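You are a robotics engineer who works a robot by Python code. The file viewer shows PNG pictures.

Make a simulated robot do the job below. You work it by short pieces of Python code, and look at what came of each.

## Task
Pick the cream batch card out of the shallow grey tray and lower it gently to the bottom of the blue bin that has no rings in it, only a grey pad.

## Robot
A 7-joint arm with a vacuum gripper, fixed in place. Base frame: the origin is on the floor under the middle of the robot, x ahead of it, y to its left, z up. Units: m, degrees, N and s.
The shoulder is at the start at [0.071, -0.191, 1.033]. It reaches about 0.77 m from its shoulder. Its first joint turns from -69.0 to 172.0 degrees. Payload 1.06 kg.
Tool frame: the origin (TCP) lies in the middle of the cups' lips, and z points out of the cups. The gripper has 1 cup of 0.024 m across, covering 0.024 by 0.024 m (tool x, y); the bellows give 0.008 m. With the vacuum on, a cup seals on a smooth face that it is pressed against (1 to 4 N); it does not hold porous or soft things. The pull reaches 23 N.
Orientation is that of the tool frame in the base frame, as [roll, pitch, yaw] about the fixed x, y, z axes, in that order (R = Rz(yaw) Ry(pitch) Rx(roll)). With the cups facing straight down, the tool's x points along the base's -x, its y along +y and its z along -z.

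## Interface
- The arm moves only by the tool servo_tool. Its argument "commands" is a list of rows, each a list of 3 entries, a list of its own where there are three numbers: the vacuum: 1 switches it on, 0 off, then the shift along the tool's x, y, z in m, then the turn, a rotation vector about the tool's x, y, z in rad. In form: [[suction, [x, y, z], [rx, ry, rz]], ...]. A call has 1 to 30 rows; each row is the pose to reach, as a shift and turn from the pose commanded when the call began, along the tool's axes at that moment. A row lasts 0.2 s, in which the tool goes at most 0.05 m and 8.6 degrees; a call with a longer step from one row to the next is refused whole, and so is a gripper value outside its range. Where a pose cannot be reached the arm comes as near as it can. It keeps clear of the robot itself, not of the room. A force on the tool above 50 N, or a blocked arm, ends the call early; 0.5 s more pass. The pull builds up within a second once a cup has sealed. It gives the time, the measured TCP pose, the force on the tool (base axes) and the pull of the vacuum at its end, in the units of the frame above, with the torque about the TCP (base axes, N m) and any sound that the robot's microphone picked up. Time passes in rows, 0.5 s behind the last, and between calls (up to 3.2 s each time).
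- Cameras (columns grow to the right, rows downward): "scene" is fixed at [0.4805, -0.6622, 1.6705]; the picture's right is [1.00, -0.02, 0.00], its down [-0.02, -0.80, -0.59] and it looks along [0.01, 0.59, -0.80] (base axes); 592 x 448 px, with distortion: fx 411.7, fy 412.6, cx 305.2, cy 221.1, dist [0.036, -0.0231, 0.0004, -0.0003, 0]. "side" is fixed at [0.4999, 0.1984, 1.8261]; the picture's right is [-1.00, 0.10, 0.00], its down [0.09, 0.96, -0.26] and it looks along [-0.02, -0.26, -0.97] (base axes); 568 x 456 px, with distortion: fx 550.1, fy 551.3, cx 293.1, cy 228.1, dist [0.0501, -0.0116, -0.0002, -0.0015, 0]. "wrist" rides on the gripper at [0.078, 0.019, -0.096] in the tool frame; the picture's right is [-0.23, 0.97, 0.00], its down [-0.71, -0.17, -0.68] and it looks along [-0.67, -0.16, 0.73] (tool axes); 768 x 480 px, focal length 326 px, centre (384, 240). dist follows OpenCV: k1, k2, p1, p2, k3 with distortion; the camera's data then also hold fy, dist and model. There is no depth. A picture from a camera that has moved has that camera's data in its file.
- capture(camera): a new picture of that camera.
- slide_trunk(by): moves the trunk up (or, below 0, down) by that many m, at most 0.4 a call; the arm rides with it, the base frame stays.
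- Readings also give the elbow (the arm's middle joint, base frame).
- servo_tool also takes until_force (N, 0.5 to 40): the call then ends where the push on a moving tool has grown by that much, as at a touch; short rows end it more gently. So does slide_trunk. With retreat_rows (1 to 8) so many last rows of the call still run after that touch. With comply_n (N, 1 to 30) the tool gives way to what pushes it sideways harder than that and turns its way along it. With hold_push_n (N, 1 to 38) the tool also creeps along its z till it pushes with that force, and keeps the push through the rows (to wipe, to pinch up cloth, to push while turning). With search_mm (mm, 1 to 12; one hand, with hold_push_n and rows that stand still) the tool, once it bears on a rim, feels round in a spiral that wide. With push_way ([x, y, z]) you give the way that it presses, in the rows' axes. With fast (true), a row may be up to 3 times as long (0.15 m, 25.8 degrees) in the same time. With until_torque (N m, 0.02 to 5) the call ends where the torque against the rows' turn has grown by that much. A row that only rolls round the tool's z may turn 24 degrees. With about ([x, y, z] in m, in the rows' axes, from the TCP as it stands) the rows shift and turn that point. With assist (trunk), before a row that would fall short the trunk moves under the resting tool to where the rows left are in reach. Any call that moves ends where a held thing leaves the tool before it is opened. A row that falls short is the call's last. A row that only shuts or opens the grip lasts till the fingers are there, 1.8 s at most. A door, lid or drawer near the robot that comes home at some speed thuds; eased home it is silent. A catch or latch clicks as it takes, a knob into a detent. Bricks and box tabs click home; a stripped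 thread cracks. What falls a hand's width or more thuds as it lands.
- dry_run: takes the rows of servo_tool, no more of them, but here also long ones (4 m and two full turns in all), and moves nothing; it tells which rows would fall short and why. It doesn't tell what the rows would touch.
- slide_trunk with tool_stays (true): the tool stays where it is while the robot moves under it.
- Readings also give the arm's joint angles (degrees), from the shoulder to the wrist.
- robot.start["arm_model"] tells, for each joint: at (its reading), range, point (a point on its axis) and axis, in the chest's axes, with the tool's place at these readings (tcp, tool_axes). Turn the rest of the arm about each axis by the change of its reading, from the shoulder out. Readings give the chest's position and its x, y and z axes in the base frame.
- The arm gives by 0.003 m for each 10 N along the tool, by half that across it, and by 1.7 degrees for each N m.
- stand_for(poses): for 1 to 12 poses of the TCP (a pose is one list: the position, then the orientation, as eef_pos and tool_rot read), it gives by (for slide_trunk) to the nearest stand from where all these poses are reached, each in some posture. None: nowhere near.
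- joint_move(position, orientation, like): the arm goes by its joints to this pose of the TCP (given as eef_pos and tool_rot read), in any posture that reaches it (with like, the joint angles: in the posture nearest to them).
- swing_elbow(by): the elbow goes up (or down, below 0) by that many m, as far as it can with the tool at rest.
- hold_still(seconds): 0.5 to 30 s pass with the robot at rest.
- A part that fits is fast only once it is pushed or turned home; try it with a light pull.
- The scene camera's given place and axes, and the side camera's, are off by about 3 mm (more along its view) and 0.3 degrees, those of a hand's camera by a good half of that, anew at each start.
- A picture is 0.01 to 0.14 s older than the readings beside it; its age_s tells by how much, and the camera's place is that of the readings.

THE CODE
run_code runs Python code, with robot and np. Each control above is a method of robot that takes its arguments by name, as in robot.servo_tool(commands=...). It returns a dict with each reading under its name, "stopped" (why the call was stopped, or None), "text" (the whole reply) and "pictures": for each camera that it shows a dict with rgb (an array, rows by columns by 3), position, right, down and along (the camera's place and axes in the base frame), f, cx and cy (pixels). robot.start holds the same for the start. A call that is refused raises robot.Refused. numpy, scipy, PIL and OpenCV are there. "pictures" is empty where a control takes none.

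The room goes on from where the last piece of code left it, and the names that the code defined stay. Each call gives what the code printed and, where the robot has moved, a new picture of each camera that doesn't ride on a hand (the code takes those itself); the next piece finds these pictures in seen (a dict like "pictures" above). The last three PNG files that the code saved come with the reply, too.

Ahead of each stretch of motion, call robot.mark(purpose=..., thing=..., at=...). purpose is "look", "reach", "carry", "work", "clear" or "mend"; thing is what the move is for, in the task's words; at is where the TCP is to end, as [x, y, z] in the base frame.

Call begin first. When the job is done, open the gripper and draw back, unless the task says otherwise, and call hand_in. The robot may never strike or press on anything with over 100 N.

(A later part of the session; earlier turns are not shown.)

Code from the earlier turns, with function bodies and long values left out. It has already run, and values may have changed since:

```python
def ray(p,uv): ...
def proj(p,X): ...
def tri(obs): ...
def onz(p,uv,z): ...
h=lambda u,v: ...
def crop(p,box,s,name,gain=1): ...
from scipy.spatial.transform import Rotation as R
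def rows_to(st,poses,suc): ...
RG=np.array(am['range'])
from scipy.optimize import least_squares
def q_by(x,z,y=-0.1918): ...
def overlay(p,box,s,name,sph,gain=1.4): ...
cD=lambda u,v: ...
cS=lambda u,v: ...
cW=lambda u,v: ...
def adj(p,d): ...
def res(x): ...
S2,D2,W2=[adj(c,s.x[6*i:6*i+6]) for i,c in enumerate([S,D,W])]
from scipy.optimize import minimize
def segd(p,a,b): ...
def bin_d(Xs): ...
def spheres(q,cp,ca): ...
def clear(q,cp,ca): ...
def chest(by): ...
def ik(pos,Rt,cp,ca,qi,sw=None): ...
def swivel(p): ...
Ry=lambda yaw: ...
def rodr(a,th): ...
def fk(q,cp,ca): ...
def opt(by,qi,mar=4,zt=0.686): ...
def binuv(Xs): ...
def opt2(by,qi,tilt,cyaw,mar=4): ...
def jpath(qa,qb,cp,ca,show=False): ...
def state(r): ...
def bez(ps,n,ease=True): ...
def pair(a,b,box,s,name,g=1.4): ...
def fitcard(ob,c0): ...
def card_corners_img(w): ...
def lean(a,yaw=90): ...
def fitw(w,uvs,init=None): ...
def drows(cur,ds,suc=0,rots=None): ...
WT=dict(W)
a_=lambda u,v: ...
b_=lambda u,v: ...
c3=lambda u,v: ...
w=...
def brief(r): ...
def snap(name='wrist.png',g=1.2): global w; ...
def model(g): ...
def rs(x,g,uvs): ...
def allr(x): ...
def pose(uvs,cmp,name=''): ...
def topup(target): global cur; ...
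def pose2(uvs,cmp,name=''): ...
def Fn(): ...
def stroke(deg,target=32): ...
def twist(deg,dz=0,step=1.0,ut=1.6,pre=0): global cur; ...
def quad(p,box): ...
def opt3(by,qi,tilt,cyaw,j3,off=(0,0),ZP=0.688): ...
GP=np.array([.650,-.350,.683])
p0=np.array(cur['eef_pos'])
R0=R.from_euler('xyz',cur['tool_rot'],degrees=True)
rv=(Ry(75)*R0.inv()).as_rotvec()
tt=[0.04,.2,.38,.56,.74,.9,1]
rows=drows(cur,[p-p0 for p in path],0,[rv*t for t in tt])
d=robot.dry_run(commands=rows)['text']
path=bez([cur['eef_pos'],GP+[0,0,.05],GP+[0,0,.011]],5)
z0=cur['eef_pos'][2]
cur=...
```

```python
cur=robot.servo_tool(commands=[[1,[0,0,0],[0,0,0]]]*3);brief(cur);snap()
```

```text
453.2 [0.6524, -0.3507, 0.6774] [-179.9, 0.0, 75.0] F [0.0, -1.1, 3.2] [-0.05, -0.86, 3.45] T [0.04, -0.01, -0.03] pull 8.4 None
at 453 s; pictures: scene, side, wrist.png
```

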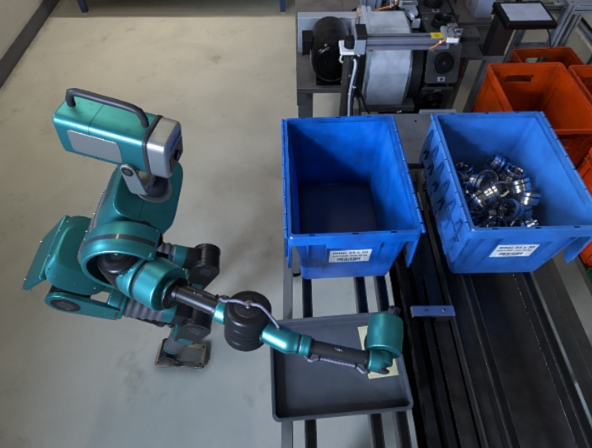

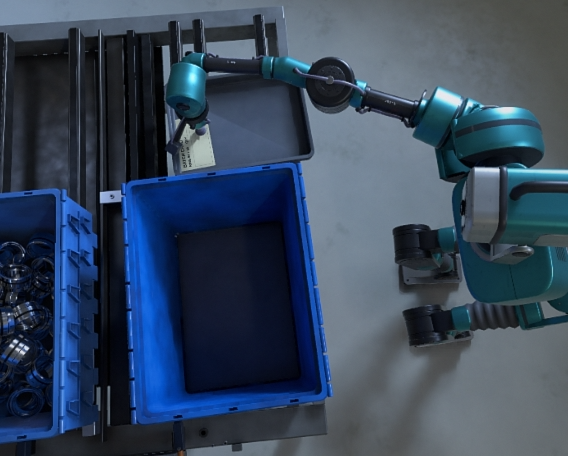

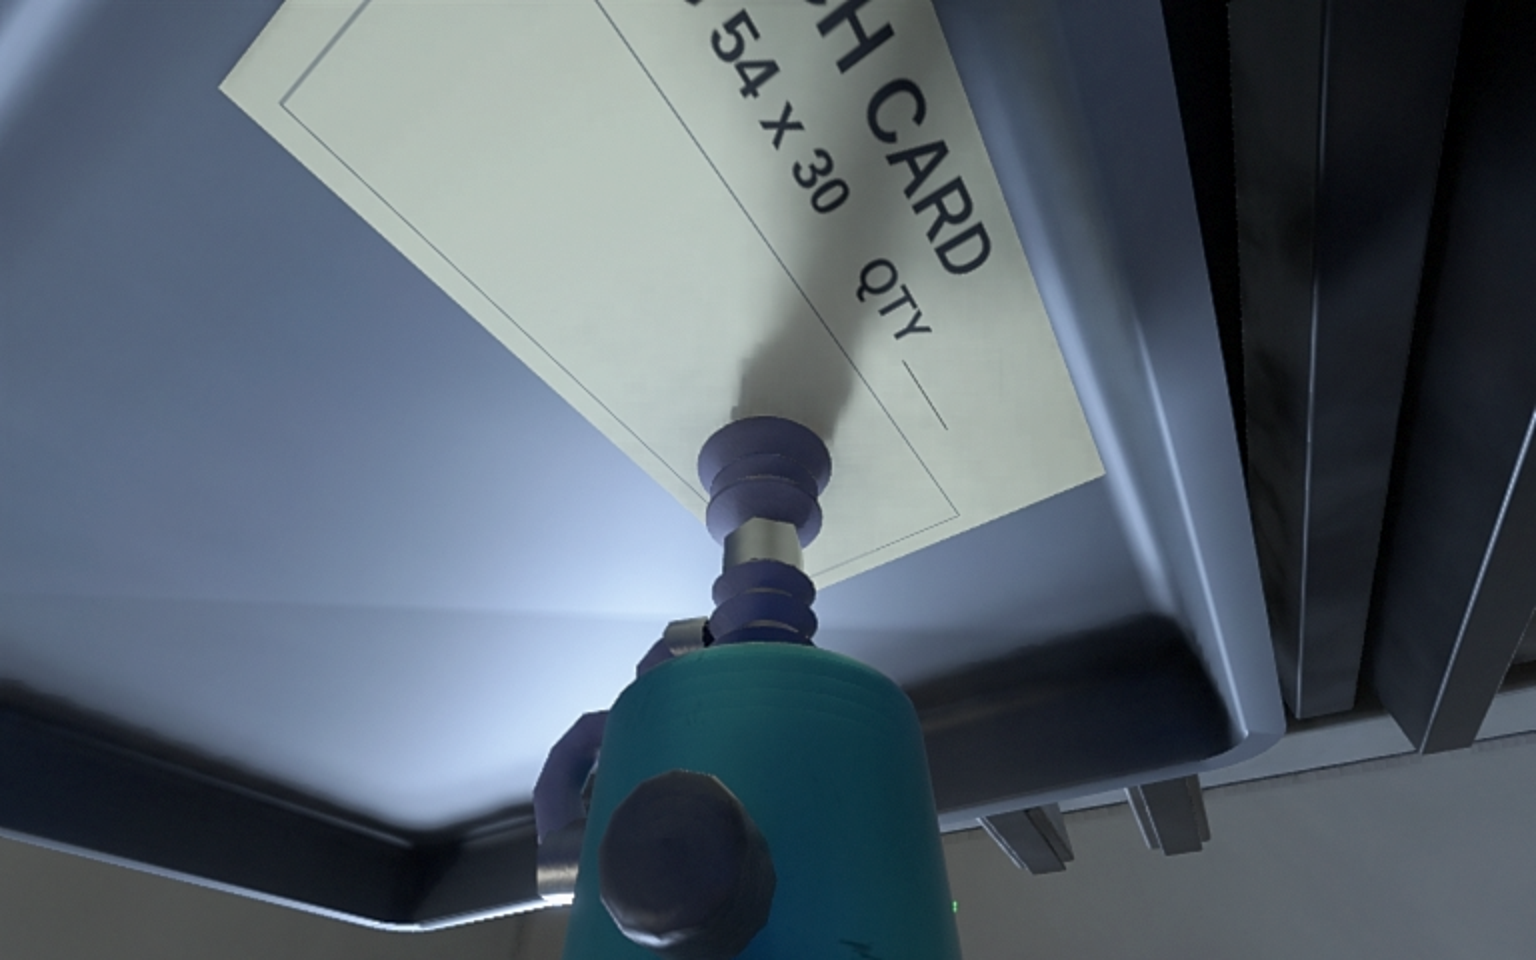

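```python
robot.mark(purpose='carry',thing='cream batch card',at=[0.55,-0.04,0.70])
ds=[[0,0,.002],[0,0,.005],[-.001,0,.009],[-.003,-.002,.015],[-.008,-.004,.025],[-.016,-.006,.04],[-.028,-.008,.06],[-.04,-.01,.08]]
cur=robot.servo_tool(commands=drows(cur,ds,1));print(cur['text']);snap()
```

```text
clock: 455.3
eef_pos: [0.6105, -0.3607, 0.7551]
tool_rot: [-179.9, 0.1, 75.0]
force: [-0.2, 0.0, 0.2]
torque: [-0.02, 0.02, -0.01]
pull: 8.2
joint angles: [144.6, 44.3, -109.1, 44.3, -76.8, 91.3, -76.7]
elbow: [0.3299, -0.3835, 0.9269]
joints allow a turn about the tool's z of: [250.0, -90.0]
trunk travel left (down, up): [-0.17, 0.322]
chest position: [0.0873, 0.0007, 0.8909]
chest axes: [[0.7628, 0.0, -0.6466], [0.0, 1.0, 0.0], [0.6466, 0.0, 0.7628]]
stops so far: 1, the hardest at 62 N
at 455 s; pictures: scene, side, wrist.png
```

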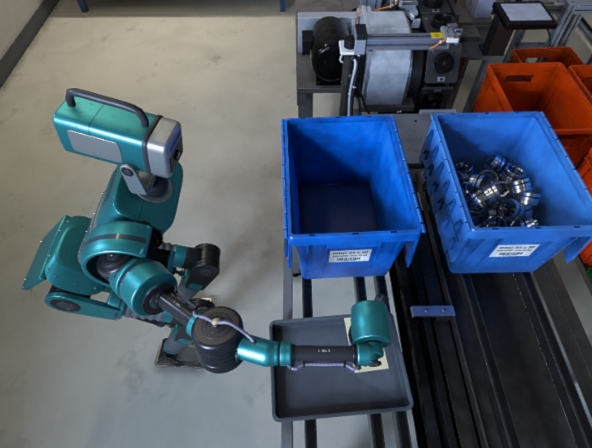

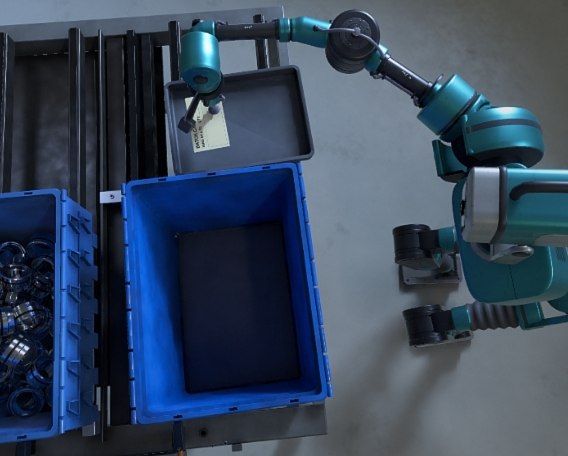

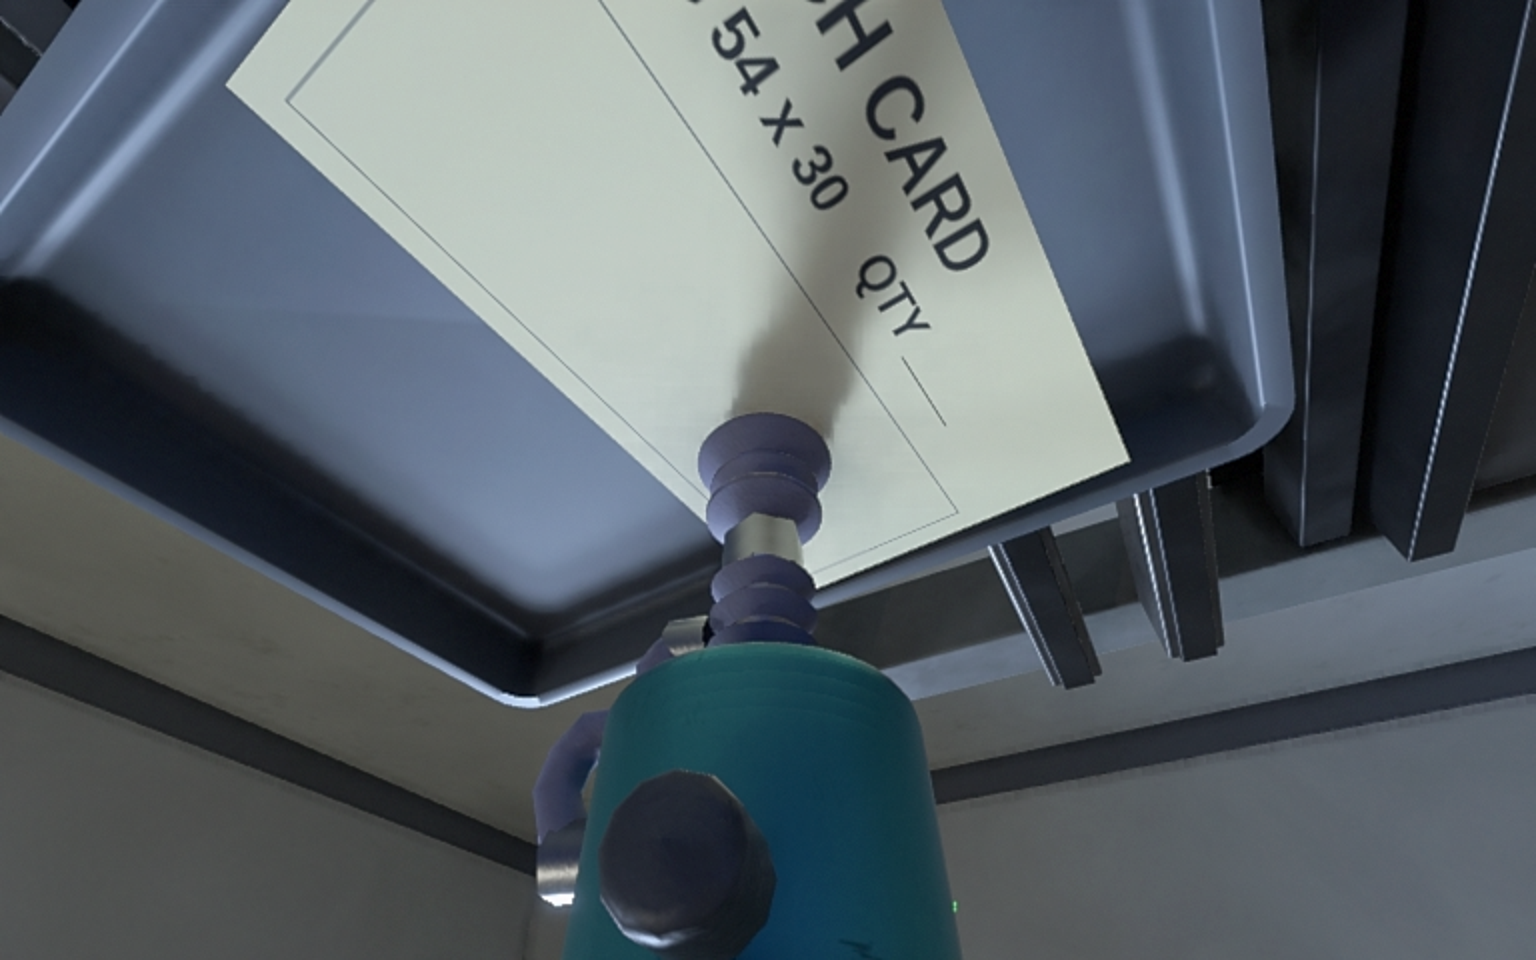

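```python
cur=robot.slide_trunk(by=.18);print(cur['text']);state(cur);snap()
for uv in [(226,86),(1131,461)]:
    a,v=ray(WT,h(*uv));print(a+v*(-.0035-a[2])/v[2])
```

```text
clock: 458.1
eef_pos: [0.6114, -0.3608, 0.9345]
tool_rot: [-179.8, 0.2, 75.1]
force: [0.3, 0.2, 0.3]
torque: [-0.03, -0.01, 0.0]
pull: 8.1
joint angles: [126.9, 31.9, -92.2, 18.7, -89.8, 96.5, -88.5]
elbow: [0.3366, -0.3265, 1.0862]
trunk travel left (down, up): [-0.35, 0.142]
chest position: [0.0491, -0.0002, 1.0651]
chest axes: [[0.8687, 0.0, -0.4954], [0.0, 1.0, 0.0], [0.4954, 0.0, 0.8687]]
stops so far: 1, the hardest at 62 N
fk err [-0.     -0.0001  0.0012] [-0.0009 -0.0001  0.002 ] sw 90.1 {'fore': 0.2353, 'wrist': 0.2255, 'tool': 0.1999, 'cam': 0.1473, 'upper': 0.2037}
[ 0.07479052 -0.04994439 -0.0035    ]
[-0.01664388  0.06683794 -0.0035    ]
at 458 s; pictures: scene, side, wrist.png
```

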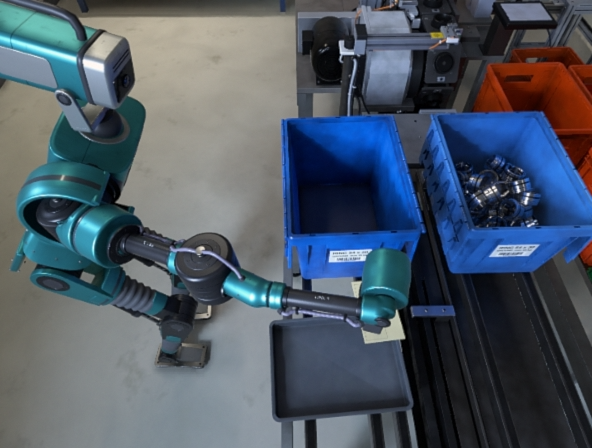

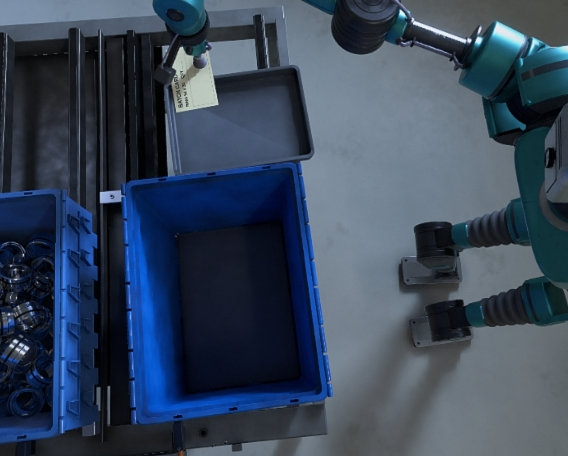

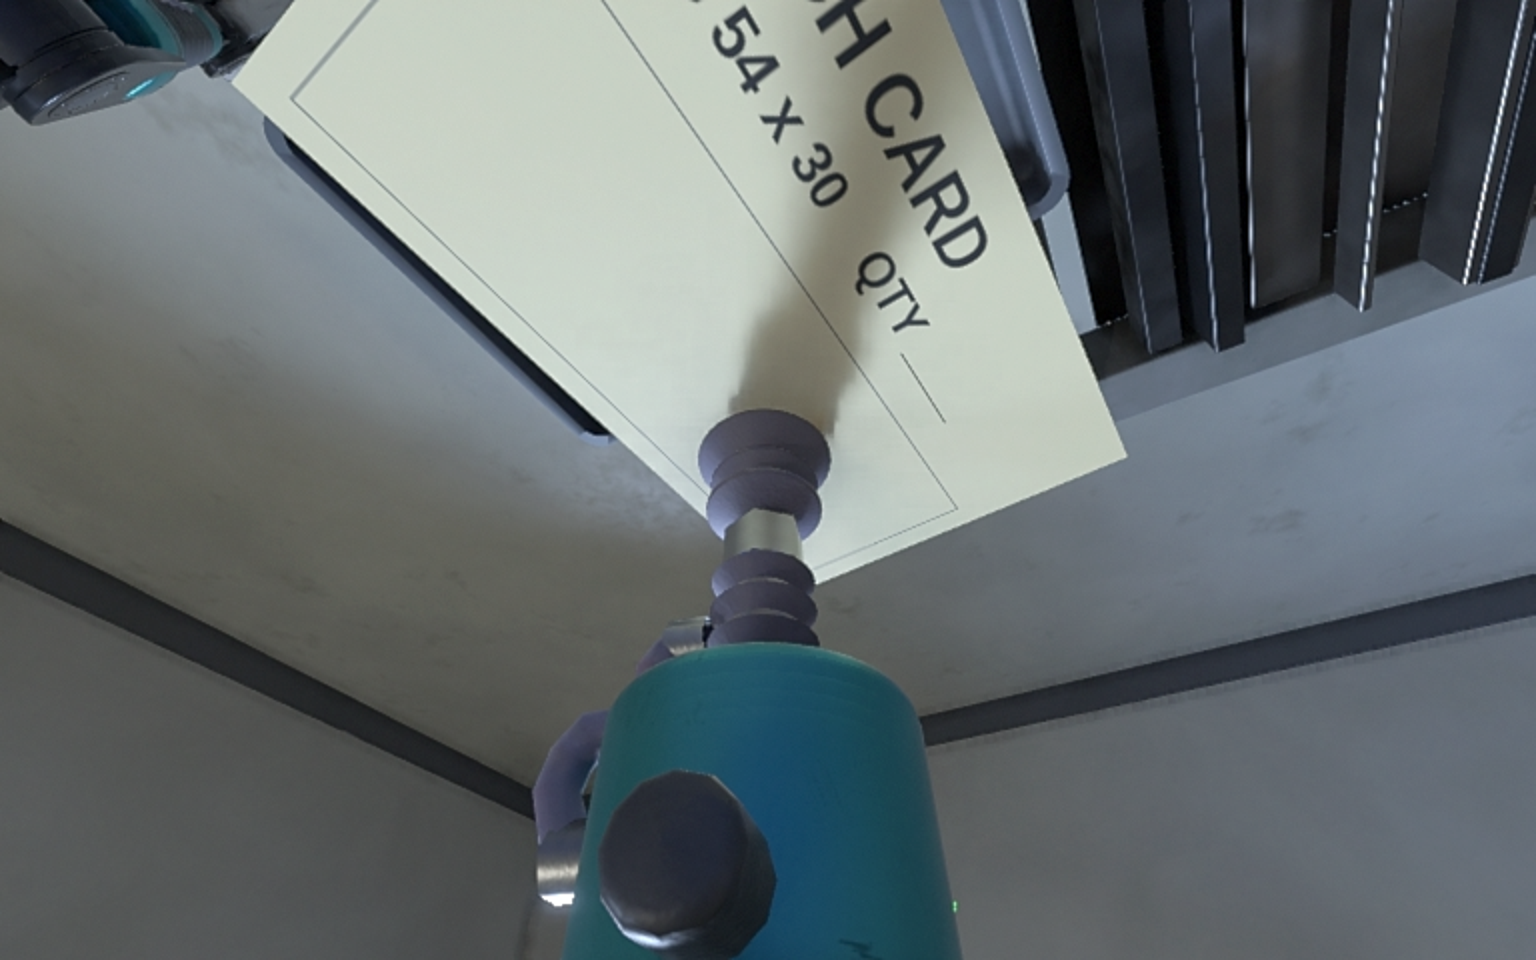

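```python
chest=lambda by:(np.array(cur['chest position']),np.array(cur['chest axes']))
for j3 in [120,130,140]:
  for tilt in [4,7,10,13]:
    for cy in [0,15]:
        q,c,ok,hc=opt3(0,np.array([115,5,-119,52,-72,58,0.]),tilt,np.radians(cy),j3,(-.018,-.0245),ZP=.687)
        f=fk(q,*chest(0));print(j3,tilt,cy,ok,np.round(q),'clr',round(c,4),'hc',round(hc,3),np.round(f[2],3),np.round(f[3][:,2],2))
```

```text
120 4 0 True [ 113.    8. -120.   54.  -80.   63.    0.] clr -0.0017 hc 0.004 [ 0.527 -0.031  0.692] [ 0.03 -0.06 -1.  ]
120 4 15 True [ 112.    7. -120.   50.  -79.   62.    0.] clr -0.003 hc 0.004 [ 0.542 -0.032  0.692] [ 0.05 -0.05 -1.  ]
120 7 0 True [ 114.    8. -120.   52.  -82.   64.    0.] clr 0.0031 hc 0.008 [ 0.536 -0.04   0.697] [ 0.05 -0.11 -0.99]
120 7 15 True [ 114.    8. -120.   52.  -83.   62.    0.] clr 0.0033 hc 0.008 [ 0.542 -0.037  0.697] [ 0.08 -0.09 -0.99]
120 10 0 True [ 114.    7. -120.   51.  -85.   66.    0.] clr 0.0074 hc 0.012 [ 0.544 -0.049  0.701] [ 0.07 -0.16 -0.98]
120 10 15 True [ 114.    7. -120.   51.  -85.   64.    0.] clr 0.0079 hc 0.011 [ 0.549 -0.046  0.701] [ 0.1  -0.14 -0.98]
120 13 0 True [ 114.    7. -120.   50.  -87.   67.    0.] clr 0.0113 hc 0.015 [ 0.552 -0.058  0.706] [ 0.1  -0.2  -0.97]
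120 13 15 True [ 115.    7. -120.   50.  -87.   65.    0.] clr 0.0119 hc 0.015 [ 0.559 -0.054  0.706] [ 0.13 -0.18 -0.97]
130 4 0 True [ 116.    5. -130.   51.  -69.   59.    0.] clr 0.0078 hc 0.004 [ 0.535 -0.029  0.692] [ 0.03 -0.06 -1.  ]
130 4 15 True [ 116.    4. -130.   49.  -69.   57.    0.] clr 0.0074 hc 0.004 [ 0.542 -0.026  0.692] [ 0.05 -0.05 -1.  ]
130 7 0 True [ 116.    4. -130.   49.  -71.   61.    0.] clr 0.0125 hc 0.008 [ 0.544 -0.037  0.697] [ 0.05 -0.11 -0.99]
130 7 15 True [ 117.    4. -130.   49.  -71.   59.    0.] clr 0.0128 hc 0.008 [ 0.548 -0.035  0.697] [ 0.07 -0.1  -0.99]
130 10 0 True [ 117.    4. -130.   48.  -73.   62.    0.] clr 0.0167 hc 0.012 [ 0.552 -0.046  0.701] [ 0.07 -0.16 -0.98]
130 10 15 True [ 117.    4. -130.   47.  -74.   61.    0.] clr 0.0171 hc 0.011 [ 0.557 -0.043  0.701] [ 0.1  -0.14 -0.98]
130 13 0 True [ 117.    3. -130.   46.  -76.   64.    0.] clr 0.0205 hc 0.015 [ 0.559 -0.054  0.706] [ 0.09 -0.21 -0.97]
130 13 15 True [ 117.    3. -130.   46.  -76.   62.    0.] clr 0.021 hc 0.015 [ 0.566 -0.051  0.706] [ 0.12 -0.19 -0.97]
140 4 0 True [ 119.    2. -140.   49.  -57.   55.    0.] clr 0.0161 hc 0.004 [ 0.542 -0.032  0.692] [ 0.03 -0.06 -1.  ]
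140 4 15 True [ 119.    2. -140.   49.  -58.   54.    0.] clr 0.0162 hc 0.004 [ 0.544 -0.031  0.692] [ 0.04 -0.06 -1.  ]
140 7 0 True [ 119.    1. -140.   48.  -60.   57.    0.] clr 0.0204 hc 0.008 [ 0.55  -0.04   0.697] [ 0.04 -0.11 -0.99]
140 7 15 True [ 119.    1. -140.   48.  -59.   59.    0.] clr 0.0206 hc 0.007 [ 0.542 -0.041  0.698] [ 0.   -0.12 -0.99]
140 10 0 True [ 119.    1. -140.   46.  -62.   59.    0.] clr 0.0243 hc 0.011 [ 0.557 -0.049  0.701] [ 0.06 -0.16 -0.98]
140 10 15 True [ 119.    1. -140.   46.  -63.   57.    0.] clr 0.0246 hc 0.011 [ 0.563 -0.046  0.701] [ 0.09 -0.15 -0.98]
140 13 0 True [ 119.    0. -140.   45.  -65.   60.    0.] clr 0.0278 hc 0.015 [ 0.565 -0.057  0.706] [ 0.08 -0.21 -0.97]
140 13 15 True [ 119.    0. -140.   44.  -65.   58.    0.] clr 0.0282 hc 0.015 [ 0.572 -0.054  0.706] [ 0.12 -0.19 -0.97]
at 458 s; pictures: none, as the robot has not moved
```

```python
zt=np.array([.075,-.125,-.989]);zt/=np.linalg.norm(zt);ax=np.cross([0,0,-1],zt);TL=ax/np.linalg.norm(ax)*np.arcsin(np.linalg.norm(ax))
RF=R.from_rotvec(TL)*Ry(77);PF=np.array([.552,-.040,.699])
cA=np.array([.0748,-.0499]);cC=np.array([-.0166,.0668]);cc=(cA+cC)/2;ly=np.array([np.cos(np.radians(20.7)),-np.sin(np.radians(20.7))]);lx=np.array([-ly[1],ly[0]])
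CT=np.array([np.r_[cc+a*.0377*lx+b*.063*ly,-.001] for a in(-1,0,1) for b in(-1,0,1)])
cp,ca=chest(0)
def chk(q):
    p,a,tcp,Rt,_=fk(q,cp,ca);c=clear(q,cp,ca);c['card']=round(float(bin_d(tcp+CT@Rt.T).min()),3);return tcp,c
print('lowest corner below TCP',RF.apply(CT)[:,2].min())
qn=np.array(cur['joint angles'])
q1,e1=ik(np.array([.56,-.25,.995]),(R.from_rotvec(TL*.3)*Ry(76)).as_matrix(),cp,ca,qn)
def ikj3(pos,Rr,j3):
    qi=np.array([130,5,j3,55,-60,70,-50.])
    def f(x):
        q=np.r_[x[:2],j3,x[2:]];p,a,tcp,Rt,_=fk(q,cp,ca);return np.r_[(tcp-pos)*10,R.from_matrix(Rt@Rr.as_matrix().T).as_rotvec()]
    s=least_squares(f,np.delete(qi,2),x_scale=50);return np.r_[s.x[:2],j3,s.x[2:]]
q2=ikj3(np.r_[PF[:2],.985],RF,-142);q3=ikj3(np.r_[PF[:2],.76],RF,-142);q4=ikj3(PF,RF,-142)
for qa,qb in [(q1,q2),(q2,q3),(q3,q4)]:
    print(np.round(qa),np.round(qb))
    for t in np.linspace(0,1,7):
        tcp,c=chk(qa+(qb-qa)*t);print('  ',np.round(tcp,3),c)
for j3 in [-118,-125,-130,-136]:print(j3,chk(ikj3(PF,RF,j3))[1])
```

```text
lowest corner below TCP -0.011820594538863607
[134.  40. -90.  58. -88. 102. -57.] [ 156.    4. -142.   60.  -41.   77.  -44.]
   [ 0.56  -0.25   0.995] {'fore': 0.2618, 'wrist': 0.22, 'tool': 0.1617, 'cam': 0.15, 'upper': 0.252, 'card': 0.064}
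   [ 0.562 -0.197  0.994] {'fore': 0.2439, 'wrist': 0.2121, 'tool': 0.1325, 'cam': 0.1522, 'upper': 0.2423, 'card': 0.067}
   [ 0.561 -0.152  0.992] {'fore': 0.2301, 'wrist': 0.2108, 'tool': 0.1167, 'cam': 0.1648, 'upper': 0.2373, 'card': 0.065}
   [ 0.557 -0.113  0.989] {'fore': 0.2247, 'wrist': 0.2099, 'tool': 0.1126, 'cam': 0.1825, 'upper': 0.2368, 'card': 0.064}
   [ 0.553 -0.082  0.986] {'fore': 0.2244, 'wrist': 0.2123, 'tool': 0.1152, 'cam': 0.1798, 'upper': 0.2406, 'card': 0.066}
   [ 0.551 -0.057  0.985] {'fore': 0.2289, 'wrist': 0.2097, 'tool': 0.1232, 'cam': 0.1767, 'upper': 0.2482, 'card': 0.073}
   [ 0.552 -0.04   0.985] {'fore': 0.237, 'wrist': 0.207, 'tool': 0.1296, 'cam': 0.1777, 'upper': 0.2588, 'card': 0.076}
[ 156.    4. -142.   60.  -41.   77.  -44.] [ 130.    3. -142.   57.  -57.   58.  -36.]
   [ 0.552 -0.04   0.985] {'fore': 0.237, 'wrist': 0.207, 'tool': 0.1296, 'cam': 0.1777, 'upper': 0.2588, 'card': 0.076}
   [ 0.559 -0.041  0.948] {'fore': 0.2024, 'wrist': 0.1734, 'tool': 0.1032, 'cam': 0.1558, 'upper': 0.2392, 'card': 0.068}
   [ 0.564 -0.041  0.911] {'fore': 0.1683, 'wrist': 0.14, 'tool': 0.0775, 'cam': 0.1373, 'upper': 0.2172, 'card': 0.059}
   [ 0.565 -0.042  0.873] {'fore': 0.1353, 'wrist': 0.1071, 'tool': 0.0606, 'cam': 0.1233, 'upper': 0.1944, 'card': 0.056}
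   [ 0.564 -0.042  0.835] {'fore': 0.105, 'wrist': 0.0755, 'tool': 0.0525, 'cam': 0.1119, 'upper': 0.1716, 'card': 0.053}
   [ 0.559 -0.041  0.797] {'fore': 0.0796, 'wrist': 0.0468, 'tool': 0.0482, 'cam': 0.1036, 'upper': 0.1492, 'card': 0.05}
   [ 0.552 -0.04   0.76 ] {'fore': 0.0592, 'wrist': 0.0247, 'tool': 0.0376, 'cam': 0.0926, 'upper': 0.1273, 'card': 0.041}
[ 130.    3. -142.   57.  -57.   58.  -36.] [ 120.    1. -142.   49.  -60.   55.  -37.]
   [ 0.552 -0.04   0.76 ] {'fore': 0.0592, 'wrist': 0.0247, 'tool': 0.0376, 'cam': 0.0926, 'upper': 0.1273, 'card': 0.041}
   [ 0.553 -0.04   0.75 ] {'fore': 0.0548, 'wrist': 0.0224, 'tool': 0.0373, 'cam': 0.0923, 'upper': 0.1194, 'card': 0.041}
   [ 0.553 -0.04   0.74 ] {'fore': 0.0488, 'wrist': 0.0212, 'tool': 0.0368, 'cam': 0.0918, 'upper': 0.1117, 'card': 0.041}
   [ 0.553 -0.04   0.73 ] {'fore': 0.0429, 'wrist': 0.0204, 'tool': 0.036, 'cam': 0.091, 'upper': 0.1042, 'card': 0.04}
   [ 0.553 -0.04   0.719] {'fore': 0.0372, 'wrist': 0.0194, 'tool': 0.0349, 'cam': 0.0899, 'upper': 0.0968, 'card': 0.039}
   [ 0.553 -0.04   0.709] {'fore': 0.0317, 'wrist': 0.0181, 'tool': 0.0336, 'cam': 0.0886, 'upper': 0.0898, 'card': 0.037}
   [ 0.552 -0.04   0.699] {'fore': 0.0255, 'wrist': 0.0166, 'tool': 0.032, 'cam': 0.087, 'upper': 0.083, 'card': 0.036}
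-118 {'fore': 0.0019, 'wrist': 0.0156, 'tool': 0.032, 'cam': 0.087, 'upper': 0.0654, 'card': 0.036}
-125 {'fore': 0.0093, 'wrist': 0.0157, 'tool': 0.032, 'cam': 0.087, 'upper': 0.0695, 'card': 0.036}
-130 {'fore': 0.0146, 'wrist': 0.0159, 'tool': 0.032, 'cam': 0.087, 'upper': 0.073, 'card': 0.036}
-136 {'fore': 0.0203, 'wrist': 0.0162, 'tool': 0.032, 'cam': 0.087, 'upper': 0.0777, 'card': 0.036}
at 458 s; pictures: none, as the robot has not moved
```

```python
PF=np.array([.555,-.040,.699])
robot.mark(purpose='carry',thing='cream batch card',at=PF.tolist())
p0=np.array(cur['eef_pos']);path=bez([p0,[.575,-.335,.99],[.56,-.25,.995]],6)
rows=rows_to(cur,[(p,R.from_rotvec(TL*.3*(i+1)/6)*Ry(75+(i+1)/6)) for i,p in enumerate(path)],1)
d=robot.dry_run(commands=rows)['text'];print(d)
if d.startswith('every'):
    cur=robot.servo_tool(commands=rows);brief(cur)
    if not cur['stopped'] and cur['pull']>6:
        cp,ca=chest(0);q2=ikj3(np.r_[PF[:2],.985],RF,-142)
        cur=robot.joint_move(position=[PF[0],PF[1],.985],orientation=RF.as_euler('xyz',degrees=True).tolist(),like=q2.tolist());print(cur['text']);state(cur)
    snap()
```

```text
every row is in reach
459.6 [0.5603, -0.2502, 0.9958] [178.5, 1.6, 76.1] F [0.7, -0.4, 0.6] None T [-0.03, 0.0, 0.03] pull 8.2 None
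clock: 461.1
eef_pos: [0.5568, -0.04, 0.9848]
tool_rot: [173.9, 6.0, 76.5]
force: [0.0, 0.1, -0.3]
torque: [0.03, 0.03, 0.03]
pull: 8.2
joint angles: [146.0, 9.4, -119.9, 55.7, -63.1, 86.9, -38.3]
elbow: [0.3417, -0.2144, 1.1778]
trunk travel left (down, up): [-0.35, 0.142]
chest position: [0.0499, 0.0003, 1.0658]
chest axes: [[0.8694, 0.0001, -0.4941], [-0.0001, 1.0, 0.0001], [0.4941, 0.0, 0.8694]]
stops so far: 1, the hardest at 62 N
fk err [-0.0008  0.0005 -0.0002] [ 0.0021 -0.0013 -0.0006] sw 61.2 {'fore': 0.2319, 'wrist': 0.2068, 'tool': 0.131, 'cam': 0.1799, 'upper': 0.2238}
at 461 s; pictures: scene, side, wrist.png
```

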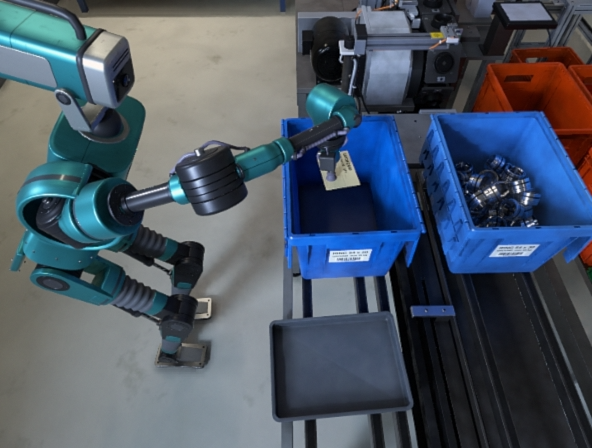

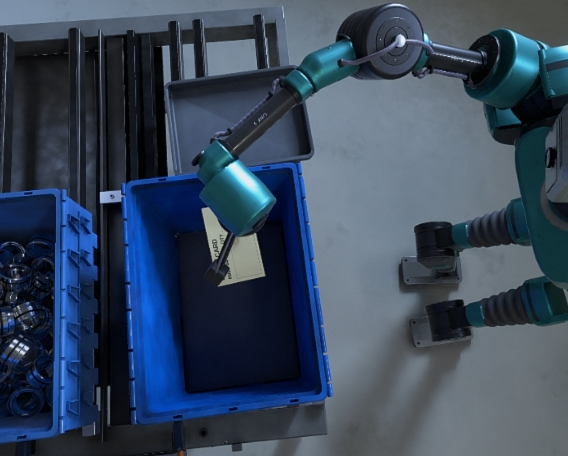

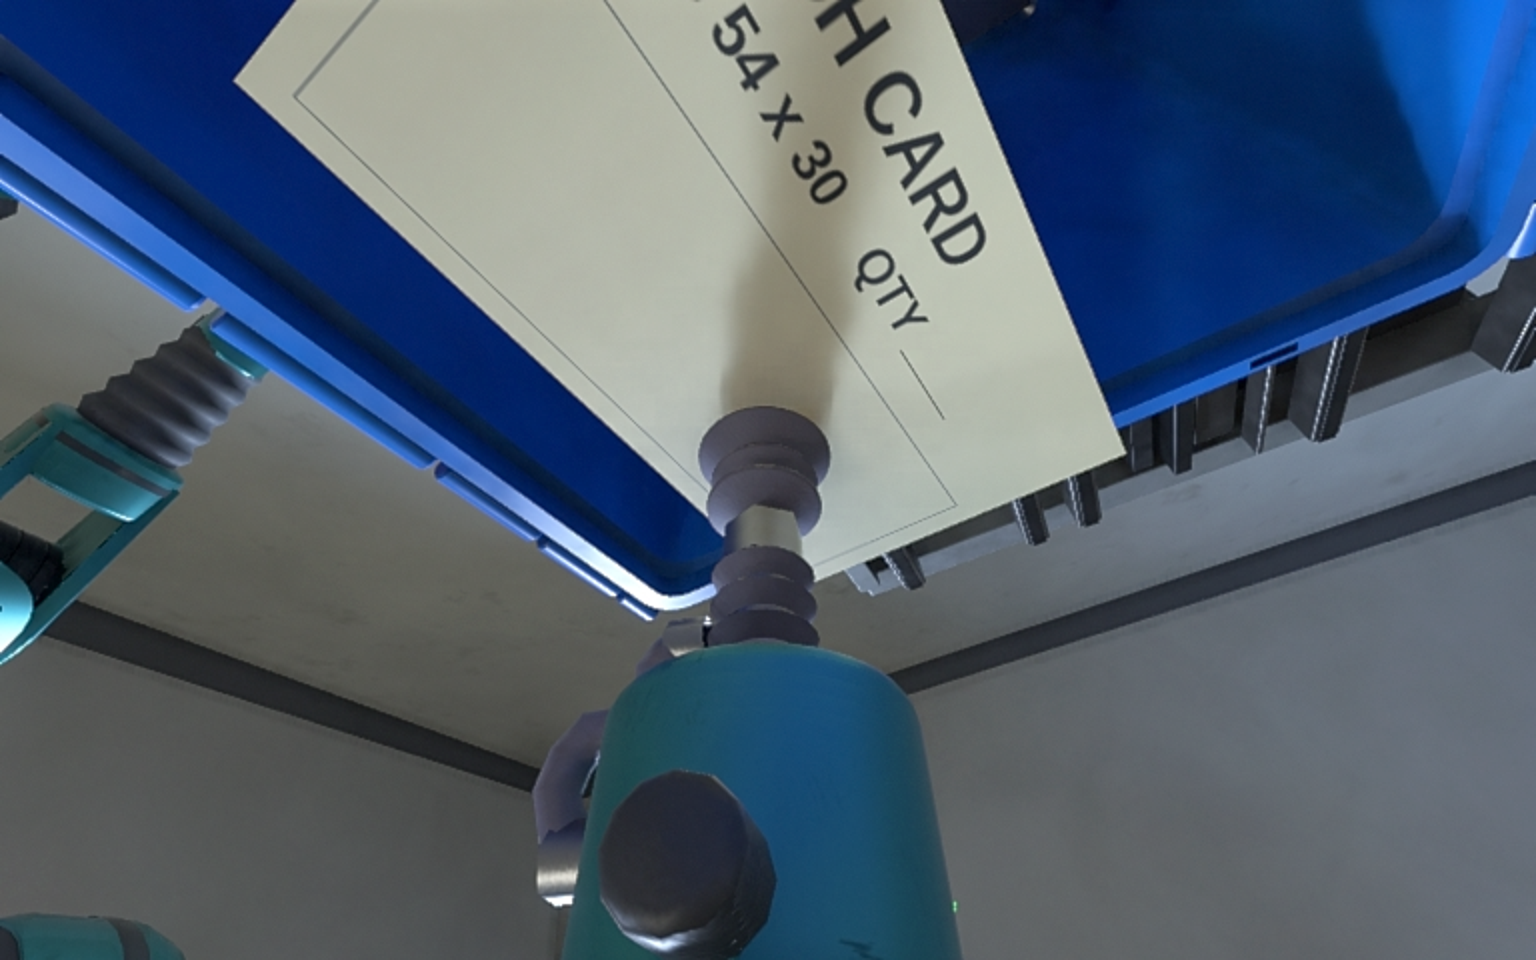

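```python
wb1=w
print([np.round(onz(w,h(*uv),.927),4) for uv in [(1274,355),(100,172),(600,550),(672,596)]])
cp,ca=chest(0)
for j3 in [-90,-105,-120]:print(j3,chk(ikj3(np.r_[PF[:2],.775],RF,j3))[1])
path=bez([cur['eef_pos'],np.r_[PF[:2],.775]],8)
rows=rows_to(cur,[(p,RF) for p in path],1);d=robot.dry_run(commands=rows)['text'];print(d)
if d.startswith('every'):
    cur=robot.servo_tool(commands=rows);print(cur['text']);state(cur);snap(g=1.6)
```

```text
[array([ 0.6885, -0.146 ,  0.927 ]), array([0.461 , 0.0466, 0.927 ]), array([ 0.4634, -0.1057,  0.927 ]), array([ 0.4675, -0.1463,  0.927 ])]
-90 {'fore': 0.0308, 'wrist': 0.0314, 'tool': 0.0419, 'cam': 0.0969, 'upper': 0.0787, 'card': 0.046}
-105 {'fore': 0.0486, 'wrist': 0.0311, 'tool': 0.0419, 'cam': 0.0969, 'upper': 0.0926, 'card': 0.046}
-120 {'fore': 0.0598, 'wrist': 0.0313, 'tool': 0.0419, 'cam': 0.0969, 'upper': 0.1091, 'card': 0.046}
every row is in reach
clock: 463.1
eef_pos: [0.5544, -0.0405, 0.7745]
tool_rot: [174.4, 6.0, 77.0]
force: [0.3, 0.7, 0.2]
torque: [0.01, -0.03, -0.02]
pull: 8.2
joint angles: [124.5, 8.1, -123.7, 56.0, -74.6, 68.1, -32.7]
elbow: [0.3689, -0.2119, 1.0662]
joints allow a turn about the tool's z of: [210.0, -140.0]
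trunk travel left (down, up): [-0.35, 0.142]
chest position: [0.0499, 0.0005, 1.0654]
chest axes: [[0.8692, 0.0, -0.4945], [0.0, 1.0, -0.0001], [0.4945, 0.0001, 0.8692]]
stops so far: 1, the hardest at 62 N
fk err [-0.001   0.0015 -0.0001] [ 0.0006  0.0023 -0.0009] sw 62.5 {'fore': 0.0619, 'wrist': 0.0305, 'tool': 0.0408, 'cam': 0.0952, 'upper': 0.1132}
at 463 s; pictures: scene, side, wrist.png
```

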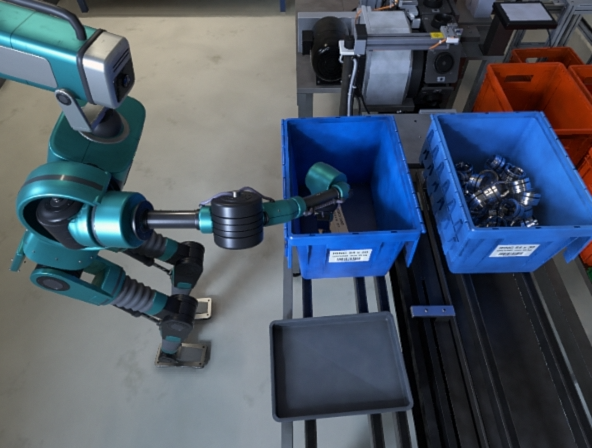

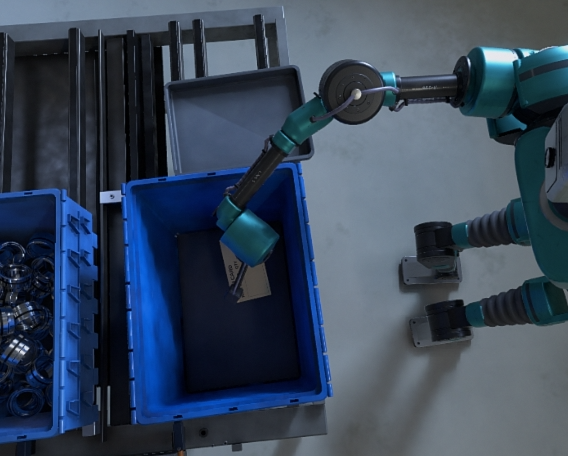

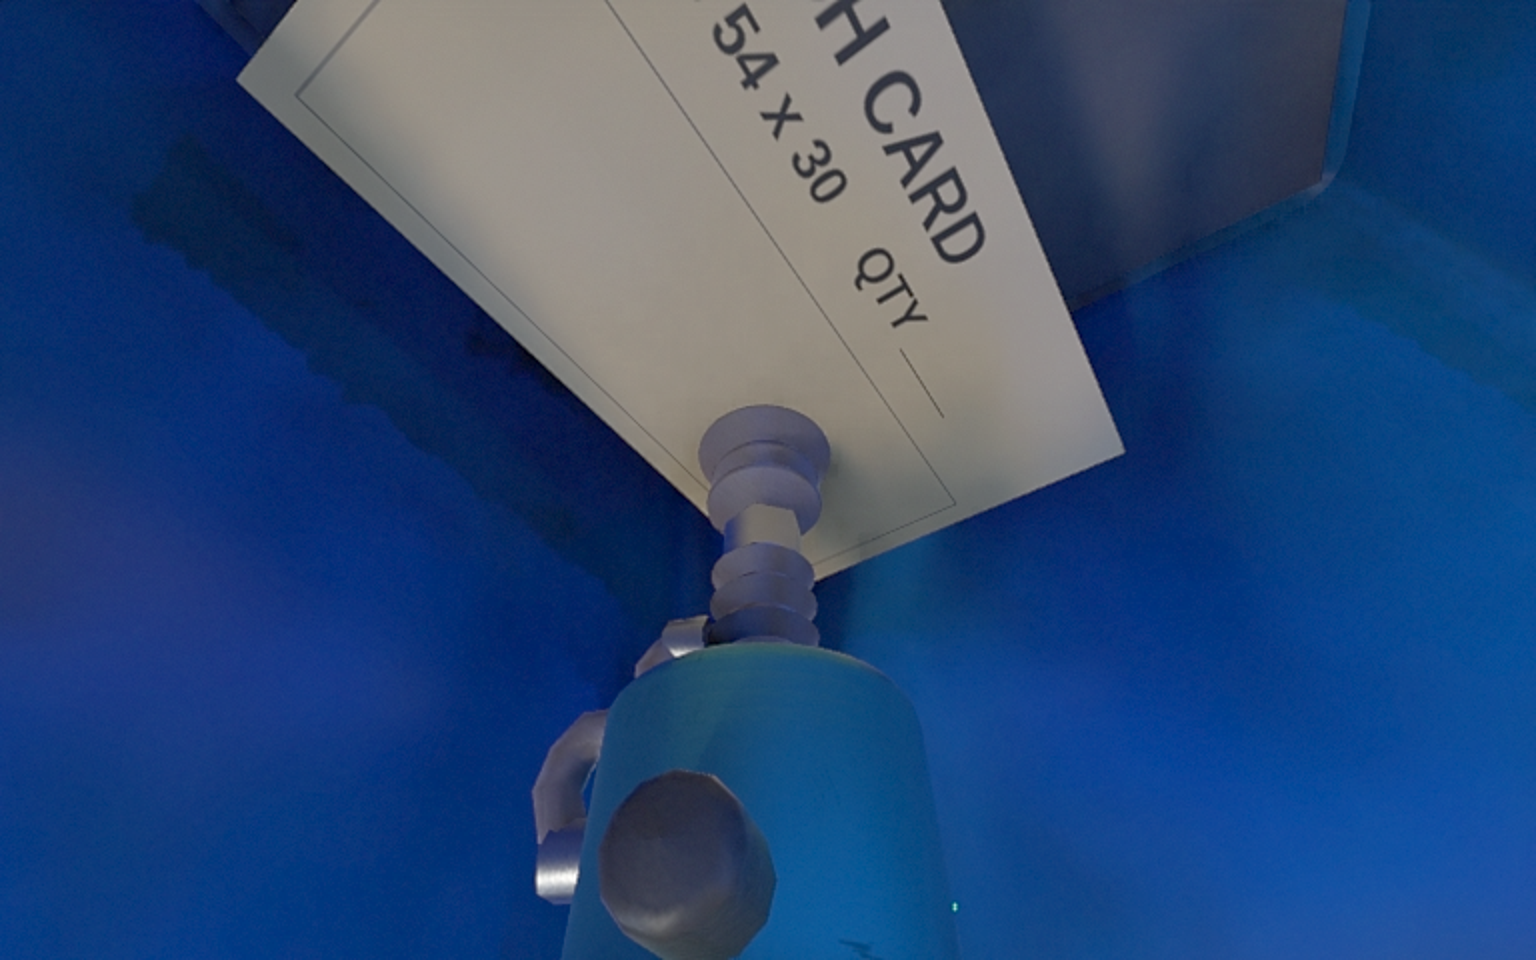

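```python
wb2=w
print(tri([(wb2,h(1321,180)),(D2,cD(272,340)),(W2,cW(182,662))]));print(tri([(wb2,h(1321,180)),(wb1,h(1024,5))]))
N={c:robot.capture(camera=c)['pictures'][c] for c in ['scene','side']}
G,p,tcp,Rt=spheres(np.array(cur['joint angles']),cur['chest position'],cur['chest axes'])
sph=[(c,r,(255,255,0)) for c,r in zip(G['fore'][0][::4],G['fore'][1][::4])]+[(c,r,(255,0,0)) for c,r in zip(*G['wrist'])]
overlay(dict(D2,rgb=N['side']['rgb']),(200,80,360,310),5,'a.png',sph,1.6)
overlay(dict(S2,rgb=N['scene']['rgb']),(235,150,365,260),8,'b.png',sph,1.6)
cur=robot.swing_elbow(by=.04);print(cur['text']);state(cur)
```

```text
(array([ 0.71078263, -0.11191799,  0.68913816]), [array([-1.3,  1.7]), array([0.1, 1. ]), array([-0.5,  0.5])])
(array([ 0.70816984, -0.10789299,  0.69301436]), [array([-0.6,  0.6]), array([ 0.2, -0.3])])
clock: 464.0
eef_pos: [0.5545, -0.0406, 0.7745]
tool_rot: [174.4, 6.1, 77.0]
force: [0.0, 0.0, -0.7]
torque: [-0.01, 0.02, -0.02]
pull: 8.5
joint angles: [133.0, 1.6, -145.5, 58.3, -51.9, 57.2, -37.7]
elbow: [0.3665, -0.1837, 1.103]
trunk travel left (down, up): [-0.35, 0.142]
chest position: [0.05, 0.0001, 1.0652]
chest axes: [[0.8688, -0.0001, -0.4951], [0.0, 1.0, -0.0002], [0.4951, 0.0001, 0.8688]]
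stops so far: 1, the hardest at 62 N
fk err [-0.001   0.0002  0.0002] [ 0.0001  0.0003 -0.0011] sw 43.6 {'fore': 0.0661, 'wrist': 0.0323, 'tool': 0.041, 'cam': 0.0955, 'upper': 0.1415}
at 464 s; pictures: scene, side, a.png, b.png
```

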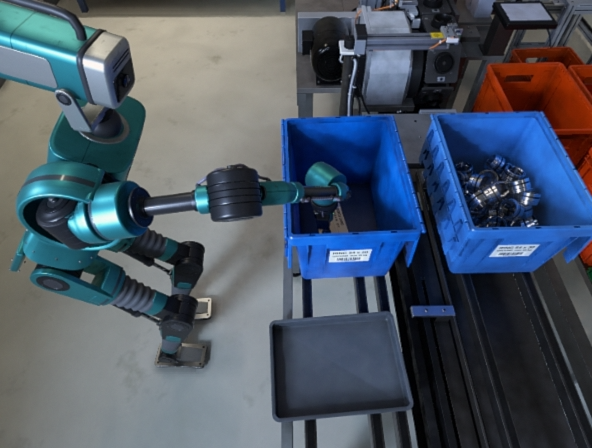

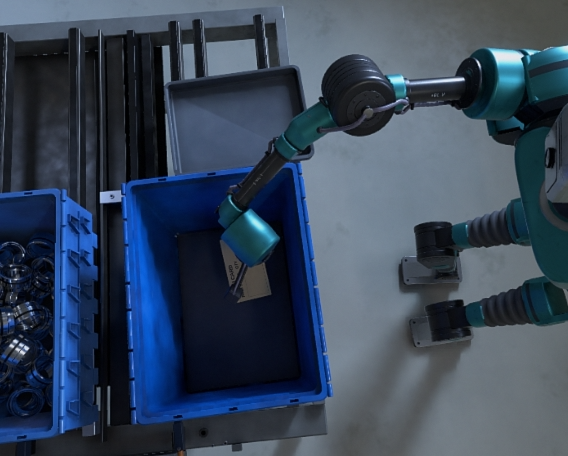

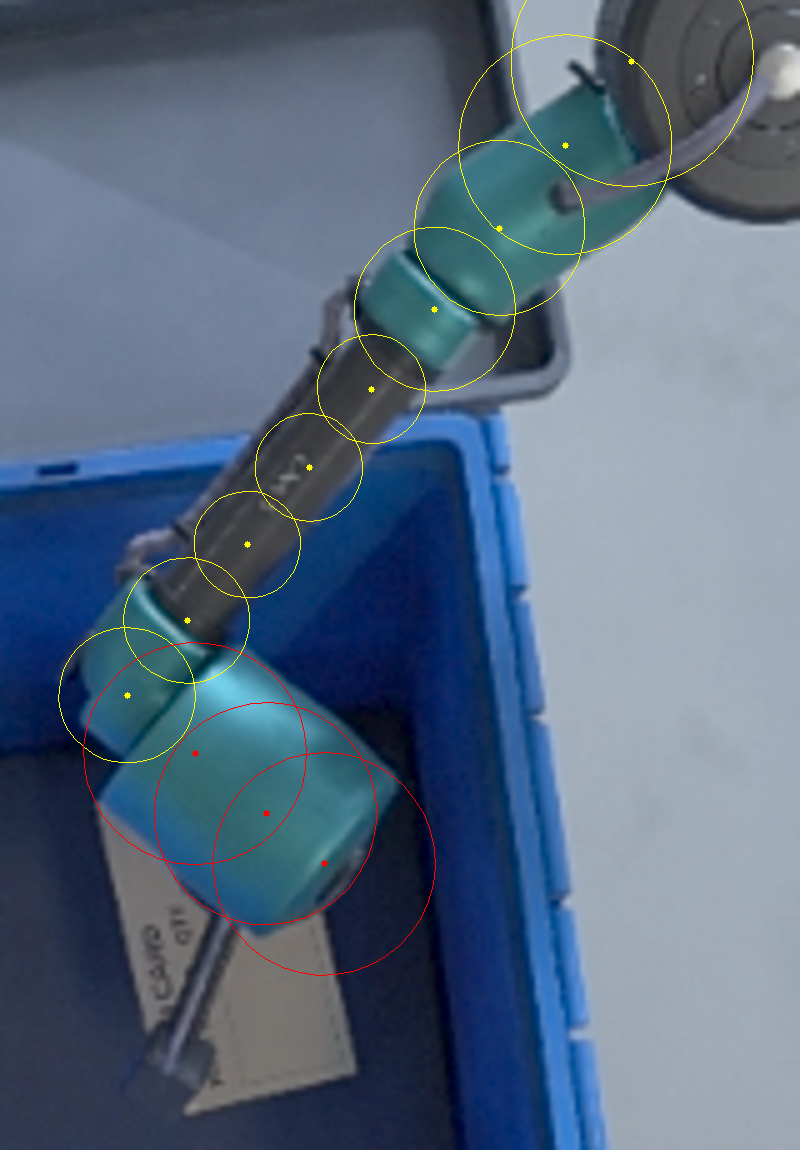

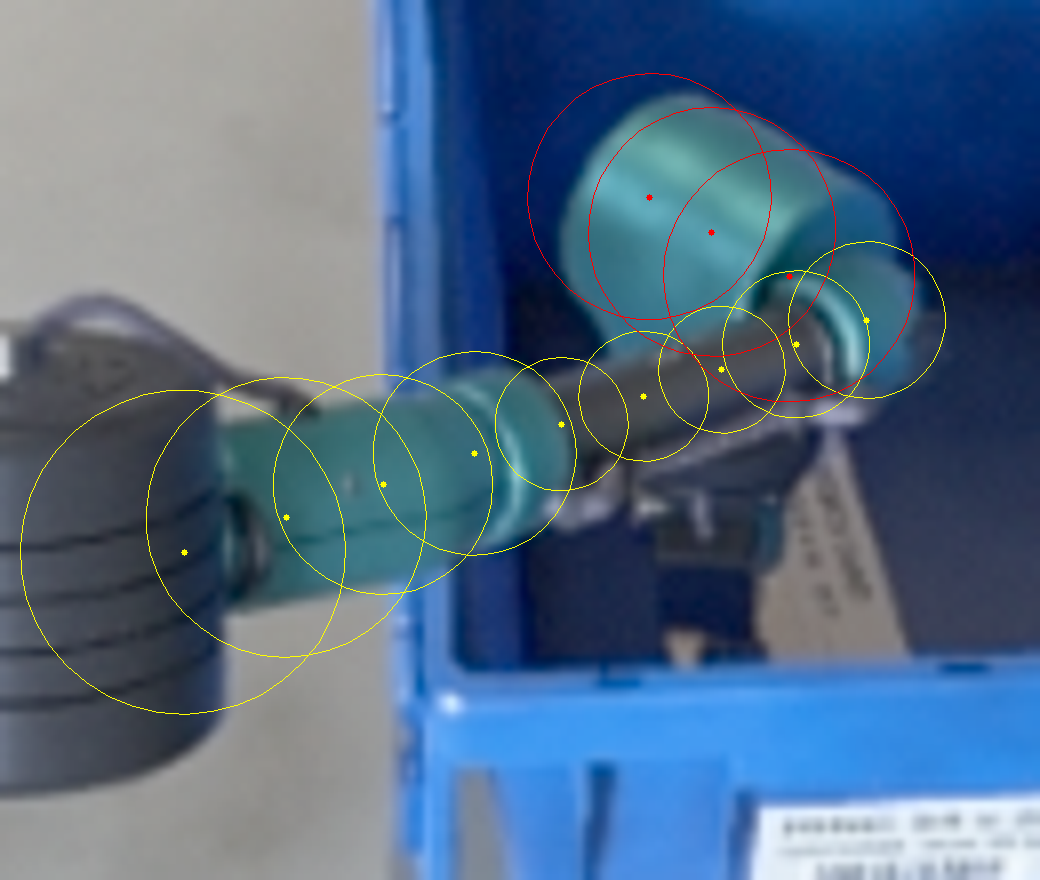

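```python
PF=np.array([.550,-.039,.700])
path=bez([cur['eef_pos'],np.r_[PF[:2],.714]],4)
cur=robot.servo_tool(commands=rows_to(cur,[(p,RF) for p in path],1));print(cur['text']);state(cur);snap(g=1.7)
cp,ca=chest(0)
for z in [.702,.697,.692]:print(z,[(j3,chk(ikj3(np.r_[PF[:2],z],RF,j3))[1]['fore']) for j3 in [-120,-126,-132,-138,-144]])
```

```text
clock: 465.2
eef_pos: [0.5488, -0.0377, 0.7147]
tool_rot: [174.1, 6.0, 76.5]
force: [0.0, 0.3, 0.0]
torque: [-0.01, -0.01, 0.0]
pull: 8.0
joint angles: [121.9, 2.5, -137.8, 52.0, -64.1, 57.3, -34.1]
elbow: [0.3698, -0.1856, 1.0475]
joints allow a turn about the tool's z of: [200.0, -140.0]
trunk travel left (down, up): [-0.35, 0.142]
chest position: [0.05, -0.0, 1.0654]
chest axes: [[0.8689, 0.0, -0.4949], [0.0, 1.0, -0.0001], [0.4949, 0.0, 0.8689]]
stops so far: 1, the hardest at 62 N
fk err [ 0.0009 -0.0003  0.0003] [ 0.0003  0.0004 -0.0014] sw 52.4 {'fore': 0.0336, 'wrist': 0.0148, 'tool': 0.0311, 'cam': 0.0863, 'upper': 0.0911}
0.702 [(-120, 0.007), (-126, 0.0135), (-132, 0.02), (-138, 0.0256), (-144, 0.0305)]
0.697 [(-120, 0.0028), (-126, 0.0093), (-132, 0.0155), (-138, 0.021), (-144, 0.0262)]
0.692 [(-120, -0.0014), (-126, 0.0051), (-132, 0.011), (-138, 0.0164), (-144, 0.0216)]
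at 465 s; pictures: scene, side, wrist.png
```

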